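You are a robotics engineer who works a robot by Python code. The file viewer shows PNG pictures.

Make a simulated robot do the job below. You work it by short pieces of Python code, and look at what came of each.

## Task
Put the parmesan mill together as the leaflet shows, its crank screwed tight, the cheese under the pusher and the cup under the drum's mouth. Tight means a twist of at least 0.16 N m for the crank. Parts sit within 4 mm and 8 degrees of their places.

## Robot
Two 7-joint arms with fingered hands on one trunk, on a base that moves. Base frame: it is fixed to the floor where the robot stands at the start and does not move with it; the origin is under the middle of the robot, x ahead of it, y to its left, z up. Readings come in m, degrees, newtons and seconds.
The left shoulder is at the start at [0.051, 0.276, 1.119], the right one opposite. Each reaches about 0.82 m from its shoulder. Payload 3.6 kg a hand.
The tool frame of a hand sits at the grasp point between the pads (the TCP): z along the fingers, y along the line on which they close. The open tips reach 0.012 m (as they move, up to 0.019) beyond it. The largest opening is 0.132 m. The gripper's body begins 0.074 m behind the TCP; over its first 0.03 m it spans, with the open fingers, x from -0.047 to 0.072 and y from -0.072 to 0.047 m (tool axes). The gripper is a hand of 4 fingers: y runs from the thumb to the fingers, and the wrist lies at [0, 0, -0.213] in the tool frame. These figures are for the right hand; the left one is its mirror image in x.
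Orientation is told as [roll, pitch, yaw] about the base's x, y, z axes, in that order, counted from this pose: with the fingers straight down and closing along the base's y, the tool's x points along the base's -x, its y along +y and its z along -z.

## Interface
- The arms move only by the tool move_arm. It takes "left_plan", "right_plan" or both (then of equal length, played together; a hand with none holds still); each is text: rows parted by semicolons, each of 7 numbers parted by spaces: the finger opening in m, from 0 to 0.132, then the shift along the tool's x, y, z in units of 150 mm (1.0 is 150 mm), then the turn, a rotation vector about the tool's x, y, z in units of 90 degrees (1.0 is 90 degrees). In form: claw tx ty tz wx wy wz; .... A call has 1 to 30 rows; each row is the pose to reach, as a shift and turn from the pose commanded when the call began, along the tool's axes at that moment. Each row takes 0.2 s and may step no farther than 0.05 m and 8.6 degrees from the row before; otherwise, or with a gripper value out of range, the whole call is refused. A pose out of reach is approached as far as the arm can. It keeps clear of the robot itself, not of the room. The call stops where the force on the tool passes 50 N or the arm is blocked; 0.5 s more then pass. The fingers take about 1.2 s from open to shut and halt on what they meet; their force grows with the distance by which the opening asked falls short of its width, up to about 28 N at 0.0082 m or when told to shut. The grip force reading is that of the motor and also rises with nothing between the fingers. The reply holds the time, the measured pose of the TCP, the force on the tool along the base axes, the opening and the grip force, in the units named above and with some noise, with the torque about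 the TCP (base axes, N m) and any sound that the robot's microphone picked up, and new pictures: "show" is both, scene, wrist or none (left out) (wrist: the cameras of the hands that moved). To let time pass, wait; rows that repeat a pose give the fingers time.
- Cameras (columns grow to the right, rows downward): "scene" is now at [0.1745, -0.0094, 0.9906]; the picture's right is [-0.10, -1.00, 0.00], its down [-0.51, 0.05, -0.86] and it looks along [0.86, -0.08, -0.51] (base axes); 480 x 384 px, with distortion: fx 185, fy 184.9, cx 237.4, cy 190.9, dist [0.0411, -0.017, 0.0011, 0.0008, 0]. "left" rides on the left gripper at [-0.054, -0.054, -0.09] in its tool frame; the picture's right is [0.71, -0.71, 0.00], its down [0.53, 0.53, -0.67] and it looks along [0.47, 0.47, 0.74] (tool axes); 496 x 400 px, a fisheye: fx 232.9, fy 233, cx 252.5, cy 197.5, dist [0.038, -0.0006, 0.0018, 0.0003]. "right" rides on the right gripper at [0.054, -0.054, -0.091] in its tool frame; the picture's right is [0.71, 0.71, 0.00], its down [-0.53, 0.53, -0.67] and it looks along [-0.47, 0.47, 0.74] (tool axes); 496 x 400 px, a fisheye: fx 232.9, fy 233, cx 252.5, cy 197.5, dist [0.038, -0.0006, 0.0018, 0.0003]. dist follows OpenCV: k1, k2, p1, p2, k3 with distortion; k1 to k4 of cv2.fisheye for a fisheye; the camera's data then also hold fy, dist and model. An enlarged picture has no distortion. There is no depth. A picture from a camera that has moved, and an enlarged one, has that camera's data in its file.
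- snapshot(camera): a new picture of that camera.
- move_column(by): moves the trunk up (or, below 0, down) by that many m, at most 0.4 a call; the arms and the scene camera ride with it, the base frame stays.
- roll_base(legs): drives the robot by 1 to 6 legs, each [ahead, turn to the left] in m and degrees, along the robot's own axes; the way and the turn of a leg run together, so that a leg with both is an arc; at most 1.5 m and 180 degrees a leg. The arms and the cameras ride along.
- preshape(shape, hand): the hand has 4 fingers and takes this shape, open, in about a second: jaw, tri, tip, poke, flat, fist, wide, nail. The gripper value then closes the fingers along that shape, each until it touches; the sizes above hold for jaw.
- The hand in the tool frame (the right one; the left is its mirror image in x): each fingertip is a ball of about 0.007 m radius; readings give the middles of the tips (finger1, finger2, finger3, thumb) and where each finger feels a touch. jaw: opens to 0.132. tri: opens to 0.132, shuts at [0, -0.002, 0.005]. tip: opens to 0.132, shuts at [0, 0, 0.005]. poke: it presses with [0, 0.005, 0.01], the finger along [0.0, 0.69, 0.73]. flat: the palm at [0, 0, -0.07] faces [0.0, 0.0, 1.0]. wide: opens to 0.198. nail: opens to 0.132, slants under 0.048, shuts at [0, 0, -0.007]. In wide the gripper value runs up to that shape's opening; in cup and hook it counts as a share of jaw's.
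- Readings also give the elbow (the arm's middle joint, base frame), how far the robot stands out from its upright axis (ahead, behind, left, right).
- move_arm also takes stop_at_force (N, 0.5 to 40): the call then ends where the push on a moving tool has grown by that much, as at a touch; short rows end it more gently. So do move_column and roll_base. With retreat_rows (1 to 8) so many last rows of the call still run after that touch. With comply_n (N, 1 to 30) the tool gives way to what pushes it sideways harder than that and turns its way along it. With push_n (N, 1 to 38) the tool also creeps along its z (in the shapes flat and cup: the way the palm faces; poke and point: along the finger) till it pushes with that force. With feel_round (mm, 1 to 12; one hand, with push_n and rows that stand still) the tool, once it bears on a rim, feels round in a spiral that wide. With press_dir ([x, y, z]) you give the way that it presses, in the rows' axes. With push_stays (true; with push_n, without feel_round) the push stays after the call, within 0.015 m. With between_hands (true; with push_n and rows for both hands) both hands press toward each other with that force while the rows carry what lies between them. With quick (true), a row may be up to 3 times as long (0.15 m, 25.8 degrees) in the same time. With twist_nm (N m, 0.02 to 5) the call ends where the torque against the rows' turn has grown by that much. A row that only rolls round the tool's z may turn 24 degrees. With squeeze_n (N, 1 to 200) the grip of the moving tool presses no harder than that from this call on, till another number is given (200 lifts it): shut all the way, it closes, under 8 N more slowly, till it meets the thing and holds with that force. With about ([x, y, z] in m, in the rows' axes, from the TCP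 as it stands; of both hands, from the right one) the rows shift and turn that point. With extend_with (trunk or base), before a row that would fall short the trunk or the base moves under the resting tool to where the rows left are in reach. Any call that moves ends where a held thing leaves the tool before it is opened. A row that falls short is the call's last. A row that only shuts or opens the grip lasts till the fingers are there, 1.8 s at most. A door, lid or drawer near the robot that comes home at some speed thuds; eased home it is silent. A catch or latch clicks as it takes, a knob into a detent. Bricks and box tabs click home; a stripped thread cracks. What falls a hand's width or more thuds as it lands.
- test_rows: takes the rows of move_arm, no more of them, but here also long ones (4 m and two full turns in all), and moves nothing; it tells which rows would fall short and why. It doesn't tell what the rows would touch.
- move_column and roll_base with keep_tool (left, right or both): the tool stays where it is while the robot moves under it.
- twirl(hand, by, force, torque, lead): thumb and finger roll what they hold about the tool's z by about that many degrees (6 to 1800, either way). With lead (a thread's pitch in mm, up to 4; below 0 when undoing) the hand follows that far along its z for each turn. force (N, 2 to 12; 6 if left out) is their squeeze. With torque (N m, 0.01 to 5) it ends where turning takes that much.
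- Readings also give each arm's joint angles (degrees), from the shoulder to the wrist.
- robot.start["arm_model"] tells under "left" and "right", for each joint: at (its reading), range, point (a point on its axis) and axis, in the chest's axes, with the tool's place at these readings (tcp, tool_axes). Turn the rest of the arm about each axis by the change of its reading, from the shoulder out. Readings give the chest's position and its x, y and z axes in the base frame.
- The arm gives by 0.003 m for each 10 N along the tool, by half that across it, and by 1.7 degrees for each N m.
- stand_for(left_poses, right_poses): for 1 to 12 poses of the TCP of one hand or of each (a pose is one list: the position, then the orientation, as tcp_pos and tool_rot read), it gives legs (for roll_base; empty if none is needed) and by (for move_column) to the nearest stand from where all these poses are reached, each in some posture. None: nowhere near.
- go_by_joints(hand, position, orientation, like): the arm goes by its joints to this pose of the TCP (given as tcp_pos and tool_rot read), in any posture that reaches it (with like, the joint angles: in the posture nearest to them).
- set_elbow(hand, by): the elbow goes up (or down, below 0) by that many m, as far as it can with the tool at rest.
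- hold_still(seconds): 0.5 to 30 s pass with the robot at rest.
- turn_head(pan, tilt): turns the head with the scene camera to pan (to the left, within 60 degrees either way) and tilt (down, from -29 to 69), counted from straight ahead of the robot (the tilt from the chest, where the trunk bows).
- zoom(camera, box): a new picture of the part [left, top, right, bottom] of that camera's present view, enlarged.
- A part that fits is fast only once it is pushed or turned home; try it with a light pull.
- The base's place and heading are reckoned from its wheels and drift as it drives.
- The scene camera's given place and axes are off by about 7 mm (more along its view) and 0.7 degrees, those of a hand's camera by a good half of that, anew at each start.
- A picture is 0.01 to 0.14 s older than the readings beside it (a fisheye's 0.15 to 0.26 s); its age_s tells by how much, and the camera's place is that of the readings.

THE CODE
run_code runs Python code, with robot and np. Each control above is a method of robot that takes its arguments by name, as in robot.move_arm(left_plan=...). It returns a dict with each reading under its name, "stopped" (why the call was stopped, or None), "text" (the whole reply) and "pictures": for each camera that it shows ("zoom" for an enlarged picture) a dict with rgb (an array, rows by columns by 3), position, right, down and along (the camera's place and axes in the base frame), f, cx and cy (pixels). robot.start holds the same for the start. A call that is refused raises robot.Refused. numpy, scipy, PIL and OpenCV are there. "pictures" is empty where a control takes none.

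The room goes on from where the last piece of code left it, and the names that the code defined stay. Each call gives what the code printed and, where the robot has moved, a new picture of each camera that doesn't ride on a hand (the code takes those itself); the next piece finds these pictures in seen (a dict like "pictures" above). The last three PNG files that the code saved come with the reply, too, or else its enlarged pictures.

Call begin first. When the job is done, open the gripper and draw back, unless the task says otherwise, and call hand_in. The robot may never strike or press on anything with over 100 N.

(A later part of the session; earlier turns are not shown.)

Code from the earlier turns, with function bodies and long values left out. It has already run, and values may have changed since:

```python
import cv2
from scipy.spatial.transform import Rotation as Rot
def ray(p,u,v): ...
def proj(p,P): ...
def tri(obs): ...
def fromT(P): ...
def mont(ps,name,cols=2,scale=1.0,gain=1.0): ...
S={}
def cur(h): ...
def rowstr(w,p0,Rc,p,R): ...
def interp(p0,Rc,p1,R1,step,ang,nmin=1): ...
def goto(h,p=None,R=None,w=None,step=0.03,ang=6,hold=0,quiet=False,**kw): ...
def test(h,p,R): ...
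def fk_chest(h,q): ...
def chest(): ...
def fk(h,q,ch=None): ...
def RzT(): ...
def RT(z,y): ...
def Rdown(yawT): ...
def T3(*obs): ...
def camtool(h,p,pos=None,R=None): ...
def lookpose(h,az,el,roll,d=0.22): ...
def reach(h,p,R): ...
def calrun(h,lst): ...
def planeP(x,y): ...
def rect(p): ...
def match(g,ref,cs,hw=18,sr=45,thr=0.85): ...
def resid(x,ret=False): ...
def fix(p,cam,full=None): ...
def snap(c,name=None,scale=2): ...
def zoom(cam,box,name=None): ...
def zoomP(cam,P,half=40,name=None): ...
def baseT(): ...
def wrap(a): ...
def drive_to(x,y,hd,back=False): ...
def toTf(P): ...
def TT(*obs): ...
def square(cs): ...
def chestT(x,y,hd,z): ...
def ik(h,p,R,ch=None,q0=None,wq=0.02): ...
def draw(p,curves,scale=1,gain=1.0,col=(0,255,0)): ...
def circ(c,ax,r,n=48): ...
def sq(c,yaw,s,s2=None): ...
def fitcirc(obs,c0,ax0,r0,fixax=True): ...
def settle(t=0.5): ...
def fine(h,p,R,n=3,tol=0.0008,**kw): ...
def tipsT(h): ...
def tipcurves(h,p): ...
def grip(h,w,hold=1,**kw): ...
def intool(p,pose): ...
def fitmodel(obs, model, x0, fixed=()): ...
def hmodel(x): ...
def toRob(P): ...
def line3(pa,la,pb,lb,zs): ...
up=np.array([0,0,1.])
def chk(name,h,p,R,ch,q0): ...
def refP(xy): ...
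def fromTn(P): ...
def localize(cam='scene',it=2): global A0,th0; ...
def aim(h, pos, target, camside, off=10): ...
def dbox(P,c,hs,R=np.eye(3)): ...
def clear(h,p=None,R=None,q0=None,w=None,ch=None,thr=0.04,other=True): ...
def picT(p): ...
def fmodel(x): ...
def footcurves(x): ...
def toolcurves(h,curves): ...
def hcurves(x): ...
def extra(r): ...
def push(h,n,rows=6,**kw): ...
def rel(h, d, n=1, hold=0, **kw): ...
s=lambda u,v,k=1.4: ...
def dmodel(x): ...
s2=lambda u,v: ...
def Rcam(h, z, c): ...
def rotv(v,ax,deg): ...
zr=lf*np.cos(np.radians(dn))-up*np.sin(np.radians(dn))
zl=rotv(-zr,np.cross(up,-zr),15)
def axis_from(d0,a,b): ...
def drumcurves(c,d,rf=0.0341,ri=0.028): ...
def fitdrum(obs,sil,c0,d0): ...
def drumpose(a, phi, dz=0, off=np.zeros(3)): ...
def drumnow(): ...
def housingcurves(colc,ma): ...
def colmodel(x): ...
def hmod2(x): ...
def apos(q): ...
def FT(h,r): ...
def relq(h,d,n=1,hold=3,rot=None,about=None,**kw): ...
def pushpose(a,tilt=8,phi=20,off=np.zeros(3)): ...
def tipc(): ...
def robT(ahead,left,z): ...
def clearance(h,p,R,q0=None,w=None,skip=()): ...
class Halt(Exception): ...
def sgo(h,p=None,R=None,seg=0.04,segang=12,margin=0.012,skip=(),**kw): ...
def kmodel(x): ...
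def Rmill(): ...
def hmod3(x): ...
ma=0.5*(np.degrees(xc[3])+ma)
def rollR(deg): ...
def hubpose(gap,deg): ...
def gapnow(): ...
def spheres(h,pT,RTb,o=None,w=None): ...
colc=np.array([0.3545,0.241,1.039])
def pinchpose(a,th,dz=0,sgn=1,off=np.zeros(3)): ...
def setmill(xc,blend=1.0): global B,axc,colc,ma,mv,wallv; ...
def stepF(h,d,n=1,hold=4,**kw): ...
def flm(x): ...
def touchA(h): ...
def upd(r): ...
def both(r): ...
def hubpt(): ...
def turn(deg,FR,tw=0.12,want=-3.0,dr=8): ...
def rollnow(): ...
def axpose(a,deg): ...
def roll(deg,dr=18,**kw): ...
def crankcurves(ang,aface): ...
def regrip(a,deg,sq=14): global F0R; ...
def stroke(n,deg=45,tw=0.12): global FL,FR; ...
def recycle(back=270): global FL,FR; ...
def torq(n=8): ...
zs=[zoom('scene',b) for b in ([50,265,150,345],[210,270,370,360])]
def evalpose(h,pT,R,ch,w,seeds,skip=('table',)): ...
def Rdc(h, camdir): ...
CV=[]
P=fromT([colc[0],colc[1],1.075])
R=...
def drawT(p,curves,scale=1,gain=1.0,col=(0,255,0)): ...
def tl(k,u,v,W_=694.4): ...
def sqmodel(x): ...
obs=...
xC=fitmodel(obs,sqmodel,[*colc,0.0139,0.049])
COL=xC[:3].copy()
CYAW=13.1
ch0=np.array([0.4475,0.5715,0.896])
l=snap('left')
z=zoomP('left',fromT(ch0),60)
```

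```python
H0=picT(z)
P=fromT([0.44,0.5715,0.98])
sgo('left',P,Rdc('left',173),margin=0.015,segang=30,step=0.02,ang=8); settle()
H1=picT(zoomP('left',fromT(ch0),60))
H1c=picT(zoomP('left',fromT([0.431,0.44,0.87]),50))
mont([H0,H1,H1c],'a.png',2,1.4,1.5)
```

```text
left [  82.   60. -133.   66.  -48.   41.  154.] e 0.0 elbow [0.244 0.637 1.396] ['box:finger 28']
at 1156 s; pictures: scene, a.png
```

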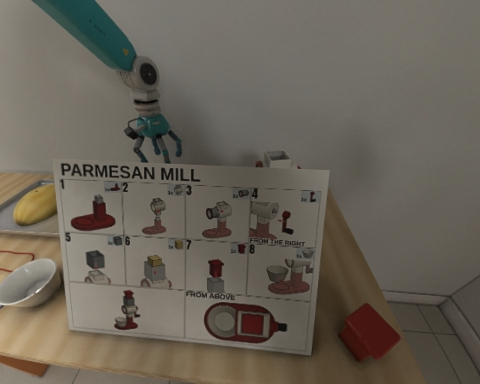

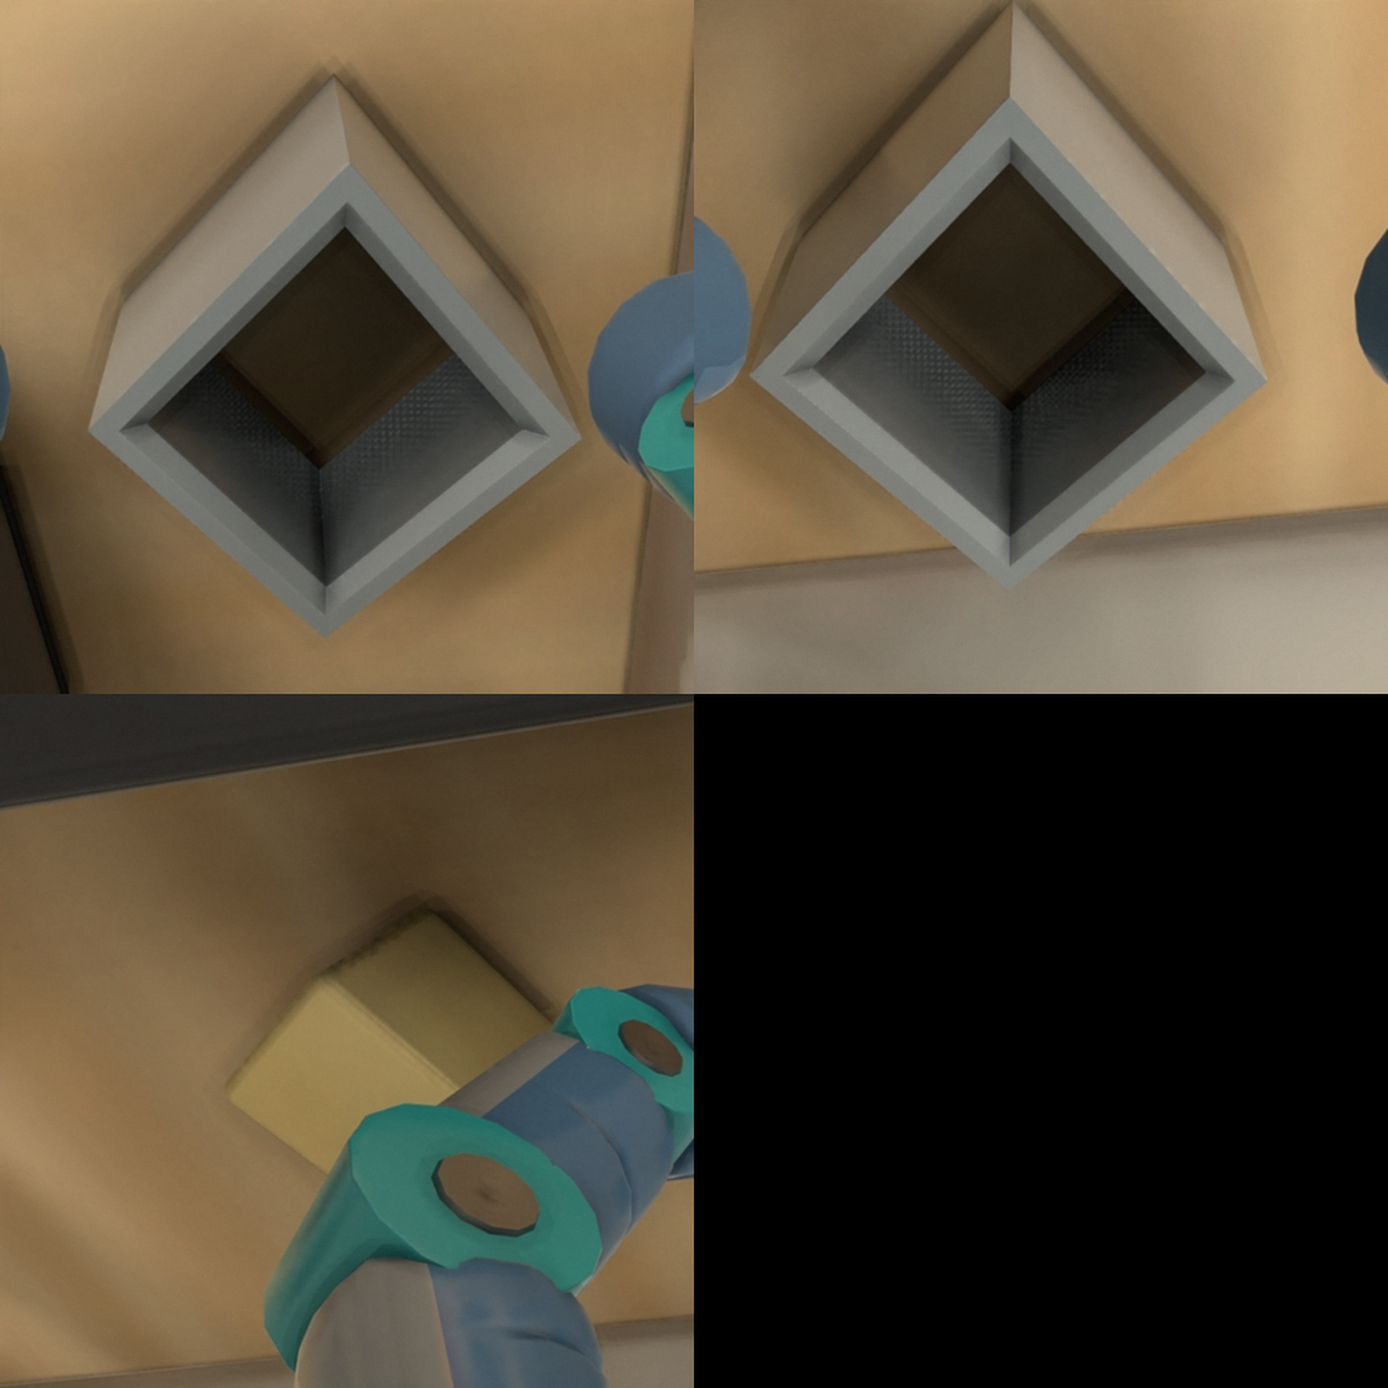

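```python
def boxmodel(x):
    # cx,cy,ztop,yaw/1000,side,height,inner side,inner depth, chamfer outer side
    M={}
    for k in range(4):
        a=np.radians(x[3]*1000+45+90*k); d=np.array([np.cos(a),np.sin(a),0])/2**.5; c=np.array(x[:3])
        M[k]=c+x[4]*d; M['b%d'%k]=c+x[4]*d-x[5]*up
    return M
# k0=83,k1=173,k2=263,k3=353
obs=[(H0,0,[tl(0,349,163)]),(H0,2,[tl(0,324,638)]),(H0,3,[tl(0,582,437)]),(H0,1,[tl(0,88,429)]),(H0,'b0',[tl(0,334,77)]),(H0,'b1',[tl(0,123,300)]),(H0,'b3',[tl(0,523,313)]),
     (H1,1,[tl(1,1010,97)]),(H1,3,[tl(1,1009,588)]),(H1,0,[tl(1,1268,379)]),(H1,2,[tl(1,750,375)]),(H1,'b1',[tl(1,1013,5)]),(H1,'b2',[tl(1,802,237)]),(H1,'b0',[tl(1,1223,238)])]
xH=fitmodel(obs,boxmodel,[*ch0,0.038,0.057,0.058]); print(xH[3]*1000)
for i in range(2): fitmodel(obs[7*i:7*i+7],boxmodel,xH,fixed=[(4,1e5)])
print(TT.__doc__)
for a,b in [((0,345,227),(1,1203,374)),((0,324,586),(1,816,371)),((0,320,470),None)]:
    if b: X,e=tri([(H0,*tl(*a)),(H1,*tl(*b))]); print(X-xH[:3],np.linalg.norm((X-xH[:3])[:2])*2**.5,e)
o,d=ray(H0,*tl(0,320,470)); 
for z_ in (0.84,0.845,0.85,0.855): X=o+d*(z_-o[2])/d[2]; print(z_,np.linalg.norm((X-xH[:3])[:2])*2**.5)
```

```text
x [0.4455 0.566  0.9003 0.0366 0.0569 0.0576] rms 0.83 max 2.02
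36.625407393887144
x [0.4461 0.5653 0.9008 0.0366 0.0569 0.0571] rms 0.23 max 0.49
x [0.4449 0.5668 0.8998 0.0369 0.0569 0.0582] rms 0.31 max 0.73
None
[ 0.00459651  0.03038317 -0.00297071] 0.043457212323606796 [0.0006481556481483586, 0.000648155648148288]
[-0.00453862 -0.02993962 -0.00159148] 0.04282475158815114 [0.0007926751716435335, 0.0007926751716435023]
0.84 0.05375416490607954
0.845 0.050137623995056814
0.85 0.04652214306475693
0.855 0.0429079900619228
at 1156 s; pictures: none, as the robot has not moved
```

```python
Rg=Rdc('left',81.7)
sgo('left',fromT([0.4455,0.566,0.98]),Rg,margin=0.012,segang=30,step=0.02,ang=8)
sgo('left',fromT([0.4455,0.566,0.925]),Rg,margin=0.008,step=0.015)
fine('left',fromT([0.4455,0.566,0.925]),Rg,n=2)
l=picT(snap('left')); H2=picT(zoomP('left',fromT(xH[:3]),85))
mont([l,drawT(H2,[sq(xH[:3],36.7,0.0569)])],'a.png',2,1.4,1.5)
```

```text
left [  75.   62. -116.   64.  -61.   48.   67.] e 0.0 elbow [0.238 0.656 1.374] ['box:finger 34', 'wall:finger 32']
left [  67.   55. -114.   53.  -59.   46.   63.] e 0.0 elbow [0.239 0.637 1.327] ['box:finger 17', 'wall:finger 31']
left at [0.4454 0.5664 0.9249] err mm [-0.1  0.4 -0.1] deg [ 0.04 -0.22 -0.43] F [-0.07, -0.45, 0.13]
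at 1164 s; pictures: scene, a.png
```

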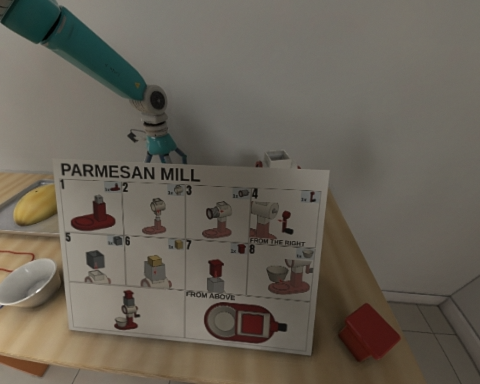

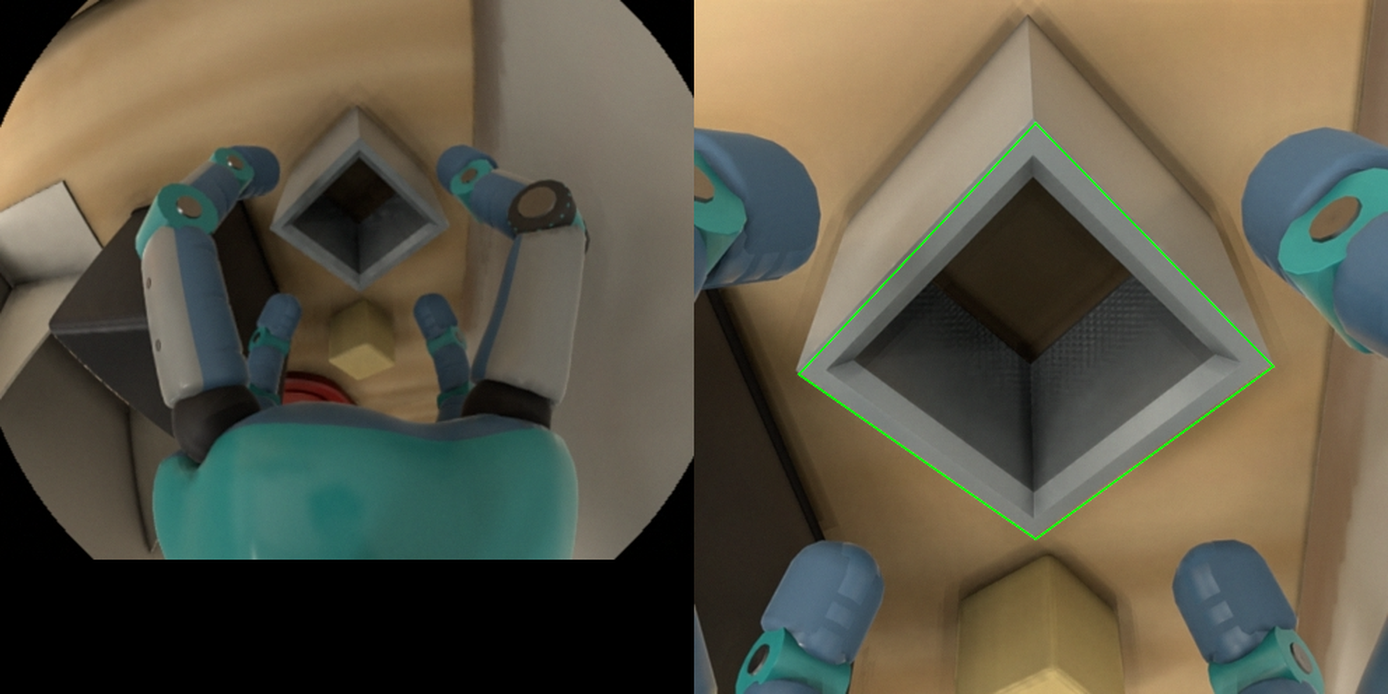

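```python
Pg=fromT([0.4455,0.566,0.883])
r=goto('left',Pg,Rg,step=0.01,stop_at_force=4,quiet=True); print(r['stopped'])
fine('left',Pg,Rg,n=2); clear('left')
grip('left',0.064,squeeze_n=4)
a=snap('left')
grip('left',0.053,hold=3,squeeze_n=4)
b=snap('left'); mont([a,b],'a.png',2,1.4,1.4)
```

```text
None
left at [0.4454 0.5663 0.8833] err mm [-0.1  0.3  0.3] deg [-0.32  0.26 -0.03] F [-0.44, 0.16, 0.03]
left [  60.   49. -110.   42.  -56.   47.   56.] e 0.0 elbow [0.231 0.62  1.282] ['box:finger 15', 'wall:finger 32', 'table:finger 31']
left w 0.0637 gf 0.2 F [-0.3, -0.7, 0.3] None [[-0.0386, -0.0001, 0.0043], [0.0009, 0.039, 0.0047], [0.0393, -0.0005, 0.0061], [-0.0012, -0.0371, 0.0055]] []
left w 0.0543 gf 3.3 F [0.1, -0.2, -0.2] None [[-0.0343, 0.0, 0.0051], [-0.0001, 0.0341, 0.0055], [0.033, 0.0005, 0.0052], [0.0006, -0.0332, 0.0052]] ['left_touch: [[-0.0287, 0.0006, 0.0051], [-0.0004, 0.0284, 0.0042], [0.0282, 0.0003, 0.0053], [-0.0001, -0.0275, 0.0048]]']
at 1170 s; pictures: scene, a.png
```

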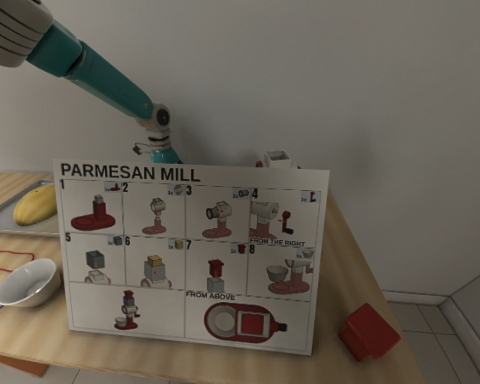

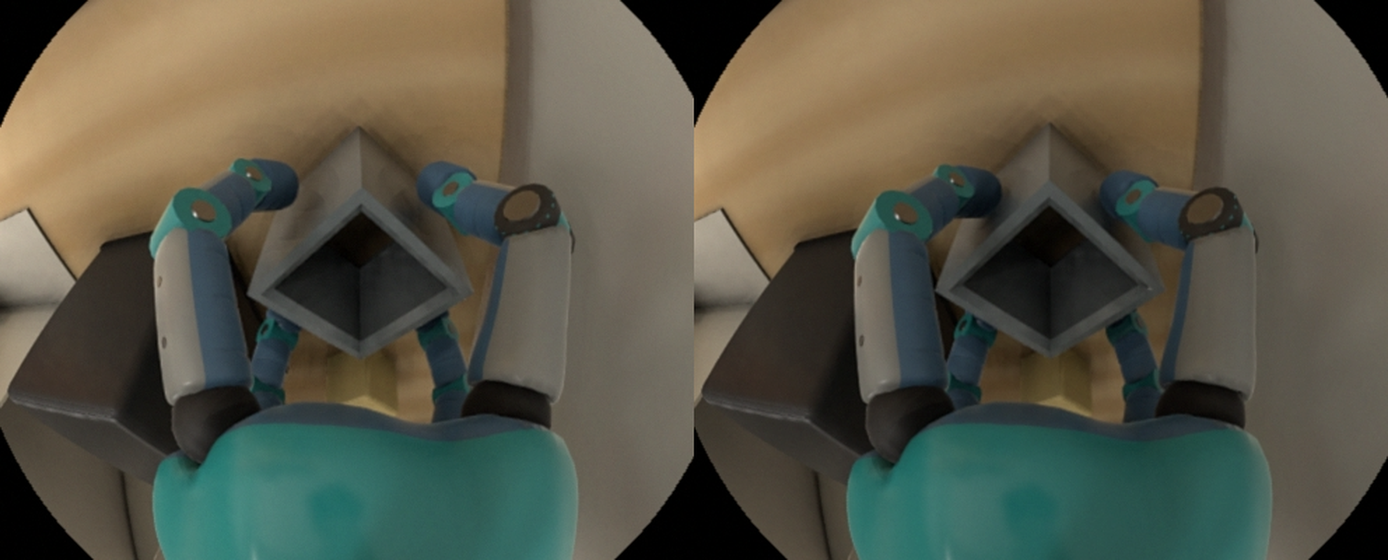

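```python
grip('left',0.049,hold=3,squeeze_n=10)
r=goto('left',fromT([0.4455,0.566,0.92]),Rg,step=0.008,quiet=True); print(r['stopped'],r['left_gripper_width'],r['left_gripper_force'])
sgo('left',fromT([0.44,0.56,1.04]),Rg,margin=0.008,step=0.02); settle()
print(S['left_mean force'],S['left_gripper_width'],S.get('left_touch'))
b=snap('left'); p,R=cur('left'); z=zoomP('left',p+R@[0,0,0.005],110); mont([b,z],'a.png',2,1.4,1.4)
```

```text
left w 0.0529 gf 9.7 F [-0.1, -0.4, 0.4] None [[-0.033, -0.0003, 0.0052], [-0.0006, 0.0338, 0.005], [0.0324, -0.0002, 0.0055], [0.0004, -0.032, 0.0055]] ['left_touch: [[-0.0292, -0.0002, 0.0047], [0.0, 0.0285, 0.0058], [0.028, 0.0001, 0.0051], [0.0001, -0.0281, 0.005]]']
None 0.0529 10.3
left [  82.   68. -116.   72.  -65.   53.   71.] e 0.0 elbow [0.23  0.674 1.415] []
[-0.53, -0.03, -0.63] 0.0529 [[-0.0292, -0.0007, 0.0049], [0.0007, 0.0294, 0.0059], [0.0275, 0.0006, 0.005], [0.0002, -0.0281, 0.0054]]
at 1176 s; pictures: scene, a.png
```

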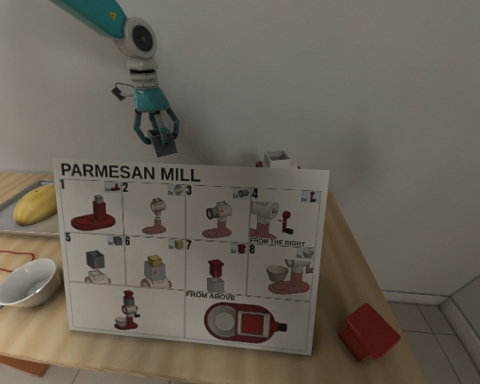

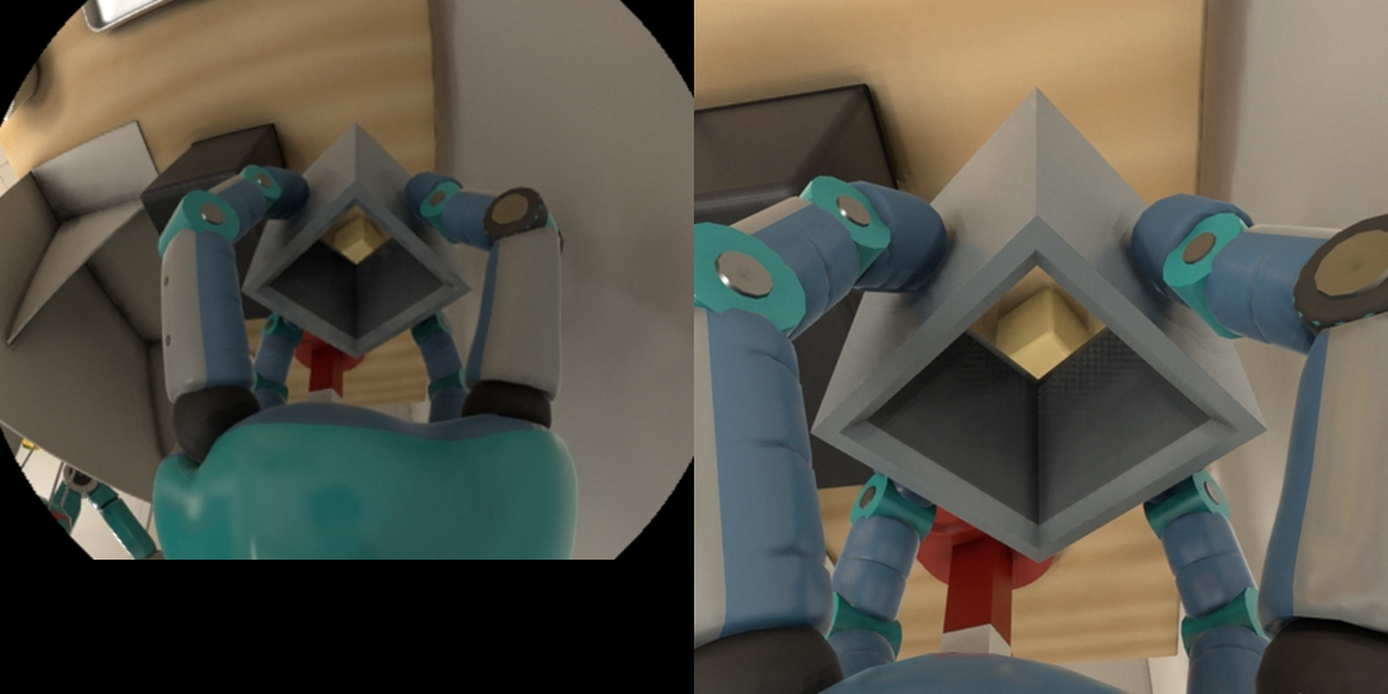

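```python
def picTool(pic,h):
    p,R=cur(h); q=dict(pic); q['position']=R.T@(np.array(pic['position'])-p)
    for k in('right','down','along'): q[k]=R.T@np.array(pic[k])
    return q
zt=picTool(z,'left')
def held(x):
    # top centre (tool), rotvec(deg/1000), side, height ; corners keyed by tool quadrant
    Rr=Rot.from_rotvec(np.radians(np.array(x[3:6])*1000)).as_matrix(); M={}
    for k,(i,j) in enumerate([(-1,-1),(1,-1),(1,1),(-1,1)]):
        M[k]=np.array(x[:3])+Rr@[i*x[6]/2,j*x[6]/2,0]; M['b%d'%k]=np.array(x[:3])+Rr@[i*x[6]/2,j*x[6]/2,x[7]]
    return M
obs=[(zt,0,[tl(1,1037,215)]),(zt,2,[tl(1,1040,563)]),(zt,1,[tl(1,1268,429)]),(zt,3,[tl(1,811,430)]),(zt,'b0',[tl(1,1037,87)])]
xh=fitmodel(obs,held,[0,0,-0.017,0,0,0,0.057,0.058],fixed=[(6,1e5),(7,1e5)]); print(xh[3:6]*1000)
xh2=fitmodel(obs,held,[0,0,-0.017,0,0,0,0.058,0.058],fixed=[(6,1e5),(7,1e5)]); print(xh2[3:6]*1000)
Rp=Rdc('left',58.1)
sgo('left',fromT([0.40,0.42,1.125]),Rdc('left',70),margin=0.02,step=0.02)
sgo('left',fromT([COL[0],COL[1],1.125]),Rp,margin=0.02,step=0.02)
fine('left',fromT([COL[0],COL[1],1.12]),Rp)
for pos in ([0.27,0.09,1.07],[0.25,0.10,1.07],[0.30,0.08,1.07]):
    P,R=aim('right',pos,COL+[0,0,0.01],[0,0,1],off=-10); clear('right',P,R)
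    P,R=aim('right',pos,COL+[0,0,0.01],[0.5,-0.5,0],off=10); clear('right',P,R)
```

```text
x [-0.0009 -0.0007 -0.0158  0.0005  0.0006 -0.0005  0.057   0.058 ] rms 0.13 max 0.25
[ 0.4964878   0.59569608 -0.4958359 ]
x [ 0.      0.0002 -0.0145  0.0006  0.0005 -0.0005  0.058   0.058 ] rms 0.15 max 0.31
[ 0.62039917  0.47735336 -0.49805784]
left [  98.   62. -116.   85.  -66.   60.   82.] e 0.0 elbow [0.236 0.621 1.473] []
left [  98.   36. -109.   71.  -64.   65.   83.] e 0.0 elbow [0.238 0.483 1.449] []
left at [0.3535 0.2405 1.1208] err mm [-1.4 -1.   0.8] deg [-0.1  -0.02  0.07] F [0.06, 0.06, -0.52]
right [ 38.  -3.   6.  57.  70. -80.  52.] e 0.0 elbow [-0.105 -0.     1.142] []
right [ 31. -10.  15.  64.  69. -76. 139.] e 0.0 elbow [-0.128  0.042  1.119] []
right [ 28.  -3.  -1.  74.  68. -73.  62.] e 0.0 elbow [-0.149  0.014  1.108] []
right [ 21. -15.  11.  78.  64. -71. 143.] e 0.0 elbow [-0.166  0.078  1.097] []
right [ 64.   0.  30.  11.  56. -83.  27.] e 7.3 elbow [-0.028 -0.03   1.254] []
right [ 52.  -3.  25.  27.  69. -81. 123.] e 0.1 elbow [-0.057 -0.011  1.197] []
at 1188 s; pictures: scene
```

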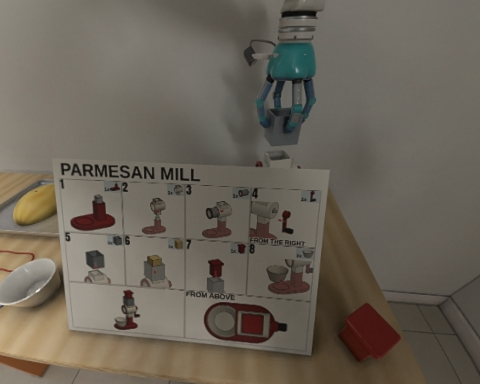

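```python
P,R=aim('right',[0.285,0.11,1.045],COL+[0,0,0.005],[0.9,-0.3,0],off=-10); clear('right',P,R)
P1=fromT([0.2,-0.02,1.14]); clear('right',P1,R)
sgo('right',P1,R,margin=0.03,step=0.03,ang=7,w=0.07)
sgo('right',P,R,margin=0.03,step=0.02,ang=7); settle()
zr=picT(zoomP('right',fromT(COL+[0,0,0.025]),50)); p,R_=cur('left'); zl=picT(zoomP('left',p+R_@[-0.01,-0.01,0.06],50))
zs=picT(zoomP('scene',fromT(COL+[0,0,0.025]),35))
print(zr['position'])
mont([zr,zl,zs,snap('right')],'a.png',2,1.4,1.4)
```

```text
right [ 58.  -4.  55.  11.  45. -86. 107.] e 21.4 elbow [-0.045 -0.017  1.216] []
right [  43.    7.   22.   49.   84. -107.  136.] e 0.0 elbow [-0.104 -0.06   1.166] []
right [  42.   11.   12.   49.   95. -102.  136.] e 0.0 elbow [-0.115 -0.075  1.164] []
Traceback (most recent call last):
  File "code159", line 4, in <module>
    sgo('right',P,R,margin=0.03,step=0.02,ang=7); settle()
    ~~~^^^^^^^^^^^^^^^^^^^^^^^^^^^^^^^^^^^^^^^^^
  File "code91", line 18, in sgo
    if d<margin or e>3: raise Halt(f'{h}: predicted {n} {d*1000:.0f} mm, ik err {e:.1f} at {toT(a)} elbow {el.round(3)}')
                        ^^^^^^^^^^^^^^^^^^^^^^^^^^^^^^^^^^^^^^^^^^^^^^^^^^^^^^^^^^^^^^^^^^^^^^^^^^^^^^^^^^^^^^^^^^^^^^^^^
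Halt: right: predicted leaf:finger 100 mm, ik err 10.4 at [0.268 0.084 1.064] elbow [-0.046 -0.033  1.221]
at 1200 s; pictures: scene
```

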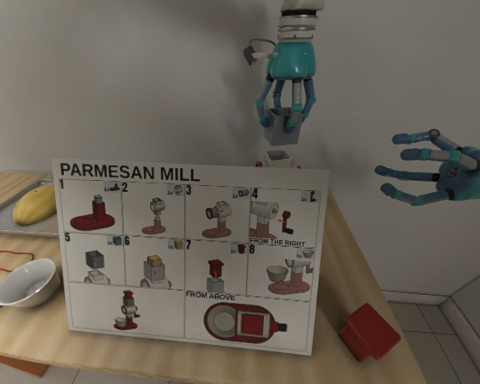

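```python
P,R=aim('right',[0.265,0.11,1.05],COL+[0,0,0.005],[0.9,-0.3,0],off=5); clear('right',P,R)
sgo('right',P,R,margin=0.03,step=0.02,ang=7); settle()
def views(zc=0.025,half=50,name='a.png',curves=None):
    global zr,zl,zs
    zr=picT(zoomP('right',fromT(COL+[0,0,zc]),half)); p,R_=cur('left'); zl=picT(zoomP('left',p+R_@[-0.01,-0.01,0.06],50))
    zs=picT(zoomP('scene',fromT(COL+[0,0,zc]),35))
    ps=[zr,zl,zs,picT(snap('right'))]
    if curves: ps=[drawT(q,curves) for q in ps]
    mont(ps,name,2,1.4,1.4)
views(); print(zr['position'])
```

```text
right [ 29.  -9.   9.  58.  80. -71. 129.] e 0.0 elbow [-0.139  0.038  1.112] []
right [ 28.  -8.   7.  59.  81. -70. 130.] e 0.0 elbow [-0.142  0.037  1.11 ] []
[ 0.26241107 -0.00151499  1.05055957]
at 1204 s; pictures: scene, a.png
```

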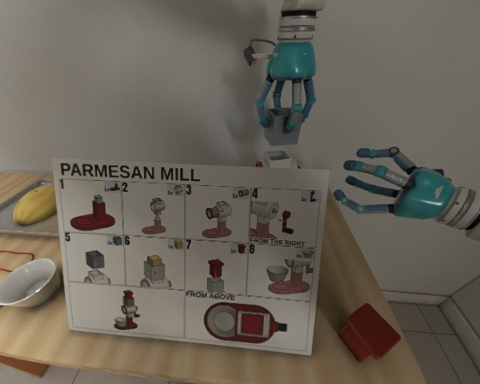

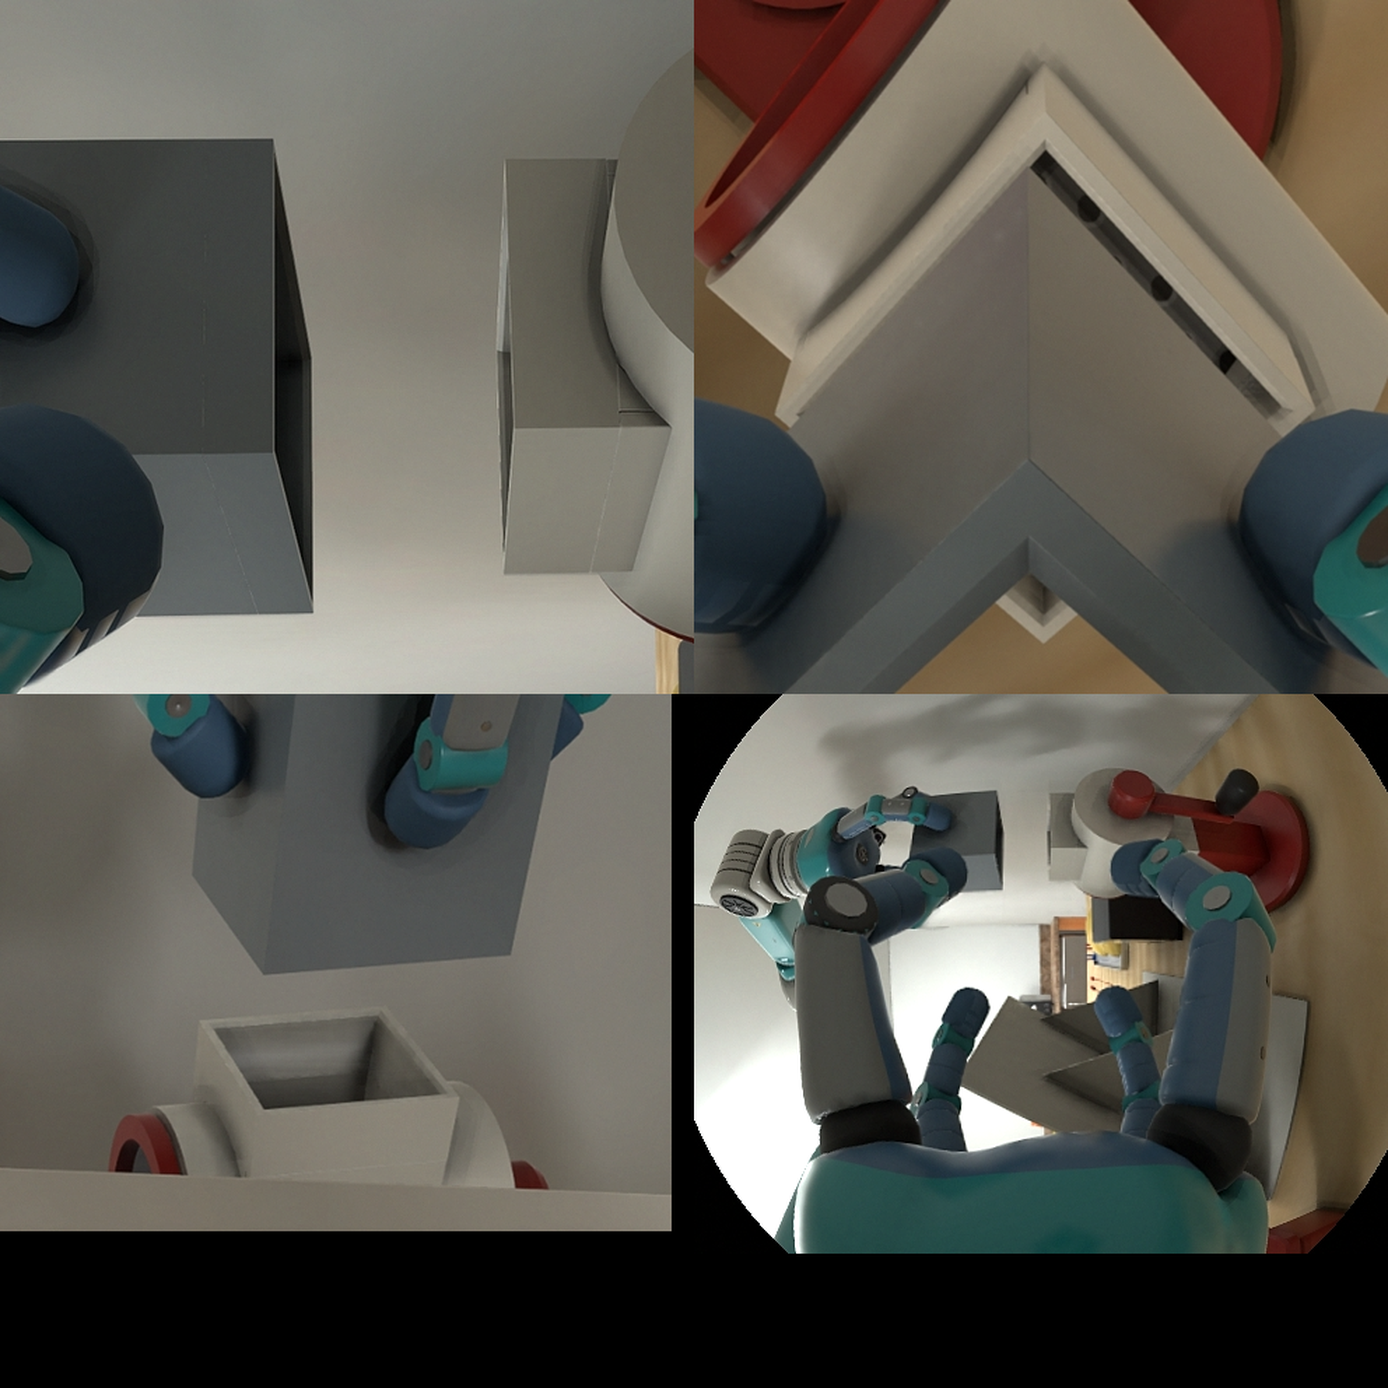

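```python
def pair(x):
    # x: chute bottom centre offset rel collar (3), dyaw/1000, side ; per-camera shifts 3x3
    M={}
    for c in range(3):
        sh=np.array(x[5+3*c:8+3*c])
        for k in range(4):
            a=np.radians(CYAW+45+90*k); d=np.array([np.cos(a),np.sin(a),0])/2**.5
            M[(c,'c',k)]=COL+sh+0.05*d
            a=np.radians(CYAW+x[3]*1000+45+90*k); d=np.array([np.cos(a),np.sin(a),0])/2**.5
            M[(c,'h',k)]=COL+sh+np.array(x[:3])+x[4]*d
    return M
# k0=58,k1=148,k2=238,k3=328
obs=[(zr,(0,'c',3),[tl(0,505,160)]),(zr,(0,'c',2),[tl(0,514,429)]),(zr,(0,'c',1),[tl(0,504,573)]),
     (zr,(0,'h',3),[tl(0,273,139)]),(zr,(0,'h',2),[tl(0,275,453)]),(zr,(0,'h',1),[tl(0,313,612)]),(zr,(0,'h',0),[tl(0,311,357)]),
     (zl,(1,'c',0),[tl(1,1047,118)]),(zl,(1,'c',2),[tl(1,1044,643)]),(zl,(1,'c',1),[tl(1,775,412)]),(zl,(1,'c',3),[tl(1,1314,410)]),(zl,(1,'h',0),[tl(1,1029,166)]),
     (zs,(2,'c',0),[tl(2,199,1021)]),(zs,(2,'c',3),[tl(2,384,1007)]),(zs,(2,'c',2),[tl(2,460,1097)]),(zs,(2,'c',1),[tl(2,257,1114)]),
     (zs,(2,'h',0),[tl(2,192,875)]),(zs,(2,'h',1),[tl(2,264,974)]),(zs,(2,'h',2),[tl(2,511,954)])]
xp=fitmodel(obs,pair,[0,0,0.038,0,0.0575]+[0]*9,fixed=[(i,100) for i in range(5,14)]); print(xp[:3]*1000,xp[3]*1000,toTf(cur('left')[0]))
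```

```text
x [-0.002   0.0006  0.0384  0.0003  0.0573  0.0008  0.0016 -0.0011 -0.0005
 -0.0003 -0.0008  0.0012 -0.0002 -0.0009] rms 0.15 max 0.42
[-2.03179539  0.60675093 38.40255534] 0.3183908025723957 [0.35309836 0.24152342 1.1208    ]
at 1204 s; pictures: none, as the robot has not moved
```

```python
Pt=np.array([0.3551,0.2409,1.0865]); Rp=Rdc('left',57.8)
goto('left',fromT(Pt),Rp,step=0.008,quiet=True); fine('left',fromT(Pt),Rp,n=4,tol=0.0006)
views(0.005,45)
```

```text
left at [0.3564 0.2381 1.0873] err mm [ 1.3 -2.8  0.8] deg [ 0.13  0.34 -0.33] F [-0.06, -0.12, -0.45]
at 1211 s; pictures: scene, a.png
```

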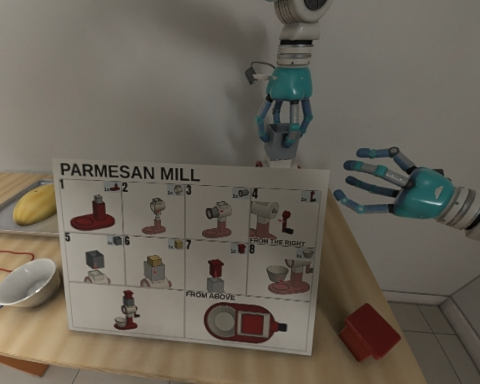

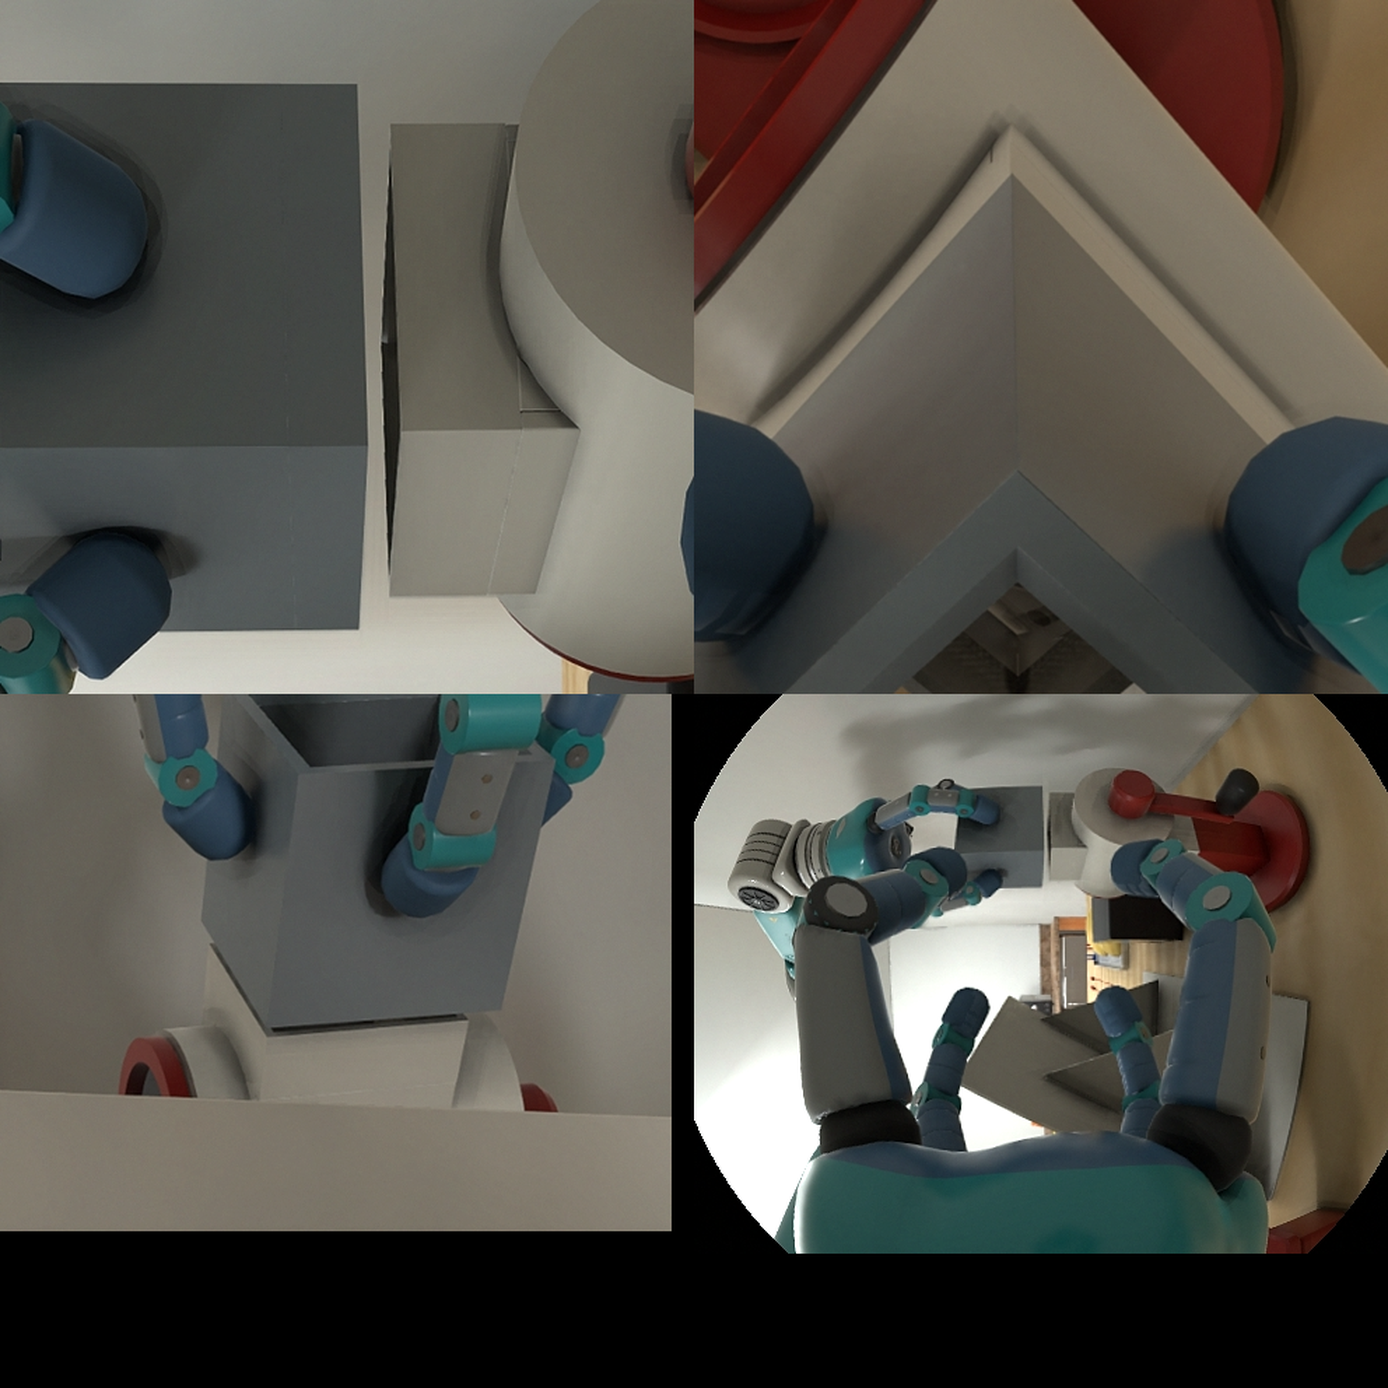

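```python
def where(h):
    settle(); p=toTf(cur(h)[0]); print(h,p.round(4),'F',(np.array(S[h+'_mean force'])@RzT()).round(1),'w',S[h+'_gripper_width']); return p
where('left')
relq('left',[-0.0008,0.0018,-0.001],n=2,hold=3); where('left'); where('left')
```

```text
left [0.3565 0.2381 1.0873] F [-0.  -0.2 -0.6] w 0.0536
left [0.3546 0.2415 1.0856] F [ 0.  -0.4 -0.8] w 0.0536
left [0.3546 0.2415 1.0856] F [-0.   0.1 -0.4] w 0.0536
at 1214 s; pictures: scene
```

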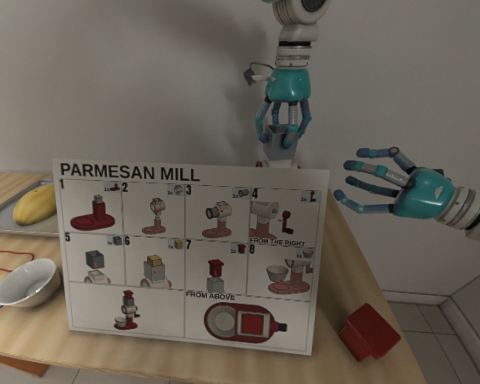

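```python
for i in range(3):
    r=relq('left',[0,0,-0.003],n=3,hold=2,stop_at_force=3); print(r['stopped'],extra(r)); p=where('left')
    if r['stopped'] or np.linalg.norm(np.array(S['left_mean force']))>2.5: break
views(0.0,45)
```

```text
None []
left [0.355  0.2402 1.0834] F [ 0.5  0.4 -0.4] w 0.0537
None []
left [0.3546 0.2415 1.0809] F [ 0.2 -0.3  0.3] w 0.0533
None []
left [0.3559 0.2407 1.0769] F [ 0.2 -0.9 -0.4] w 0.0533
at 1220 s; pictures: scene, a.png
```

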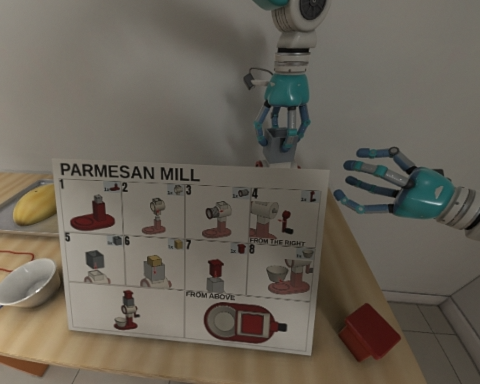

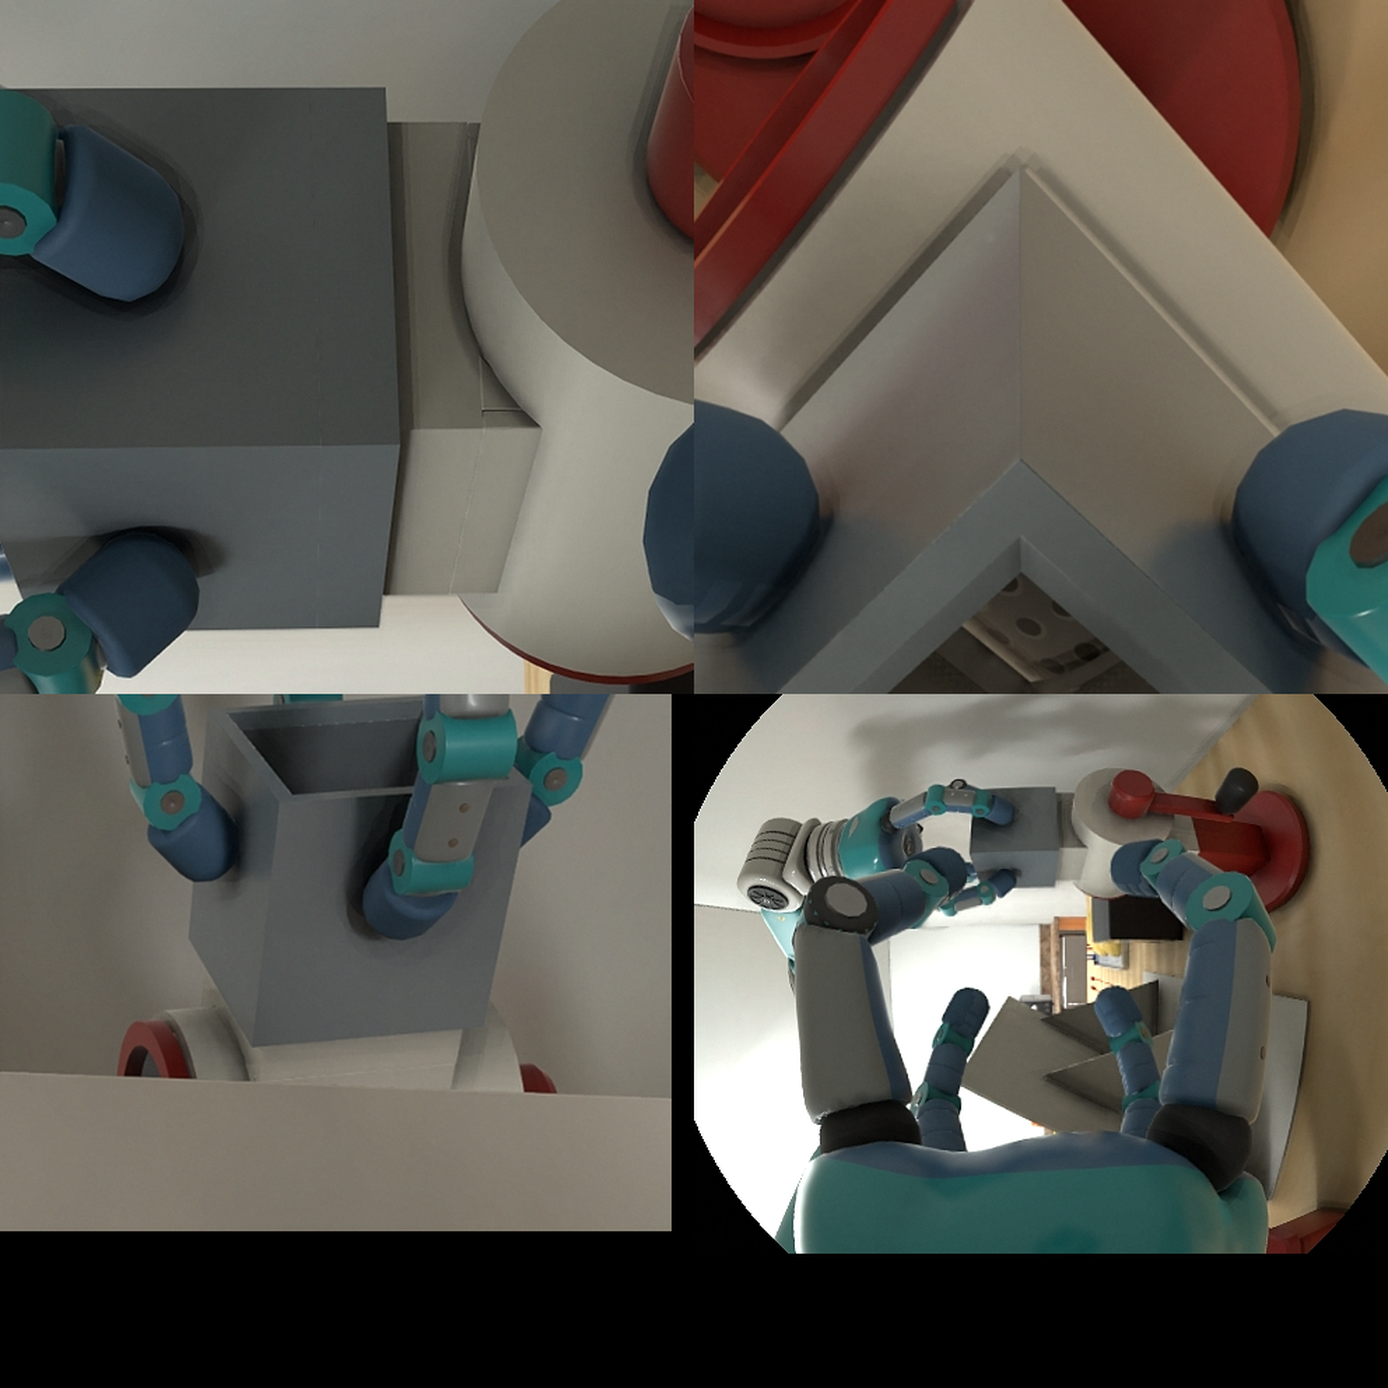

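```python
for i in range(5):
    r=relq('left',[0,0,-0.002],n=2,hold=2,stop_at_force=4); print(r['stopped'],extra(r)); p=where('left')
    if r['stopped'] or np.linalg.norm(np.array(S['left_mean force']))>2.5: break
views(0.0,45)
```

```text
None []
left [0.3555 0.241  1.0775] F [ 1.4  0.5 -0.6] w 0.0536
None []
left [0.3569 0.2407 1.0745] F [ 0.7 -0.  -0.7] w 0.0536
None []
left [0.3549 0.2399 1.0724] F [ 2.5  0.9 -0.1] w 0.0536
at 1225 s; pictures: scene, a.png
```

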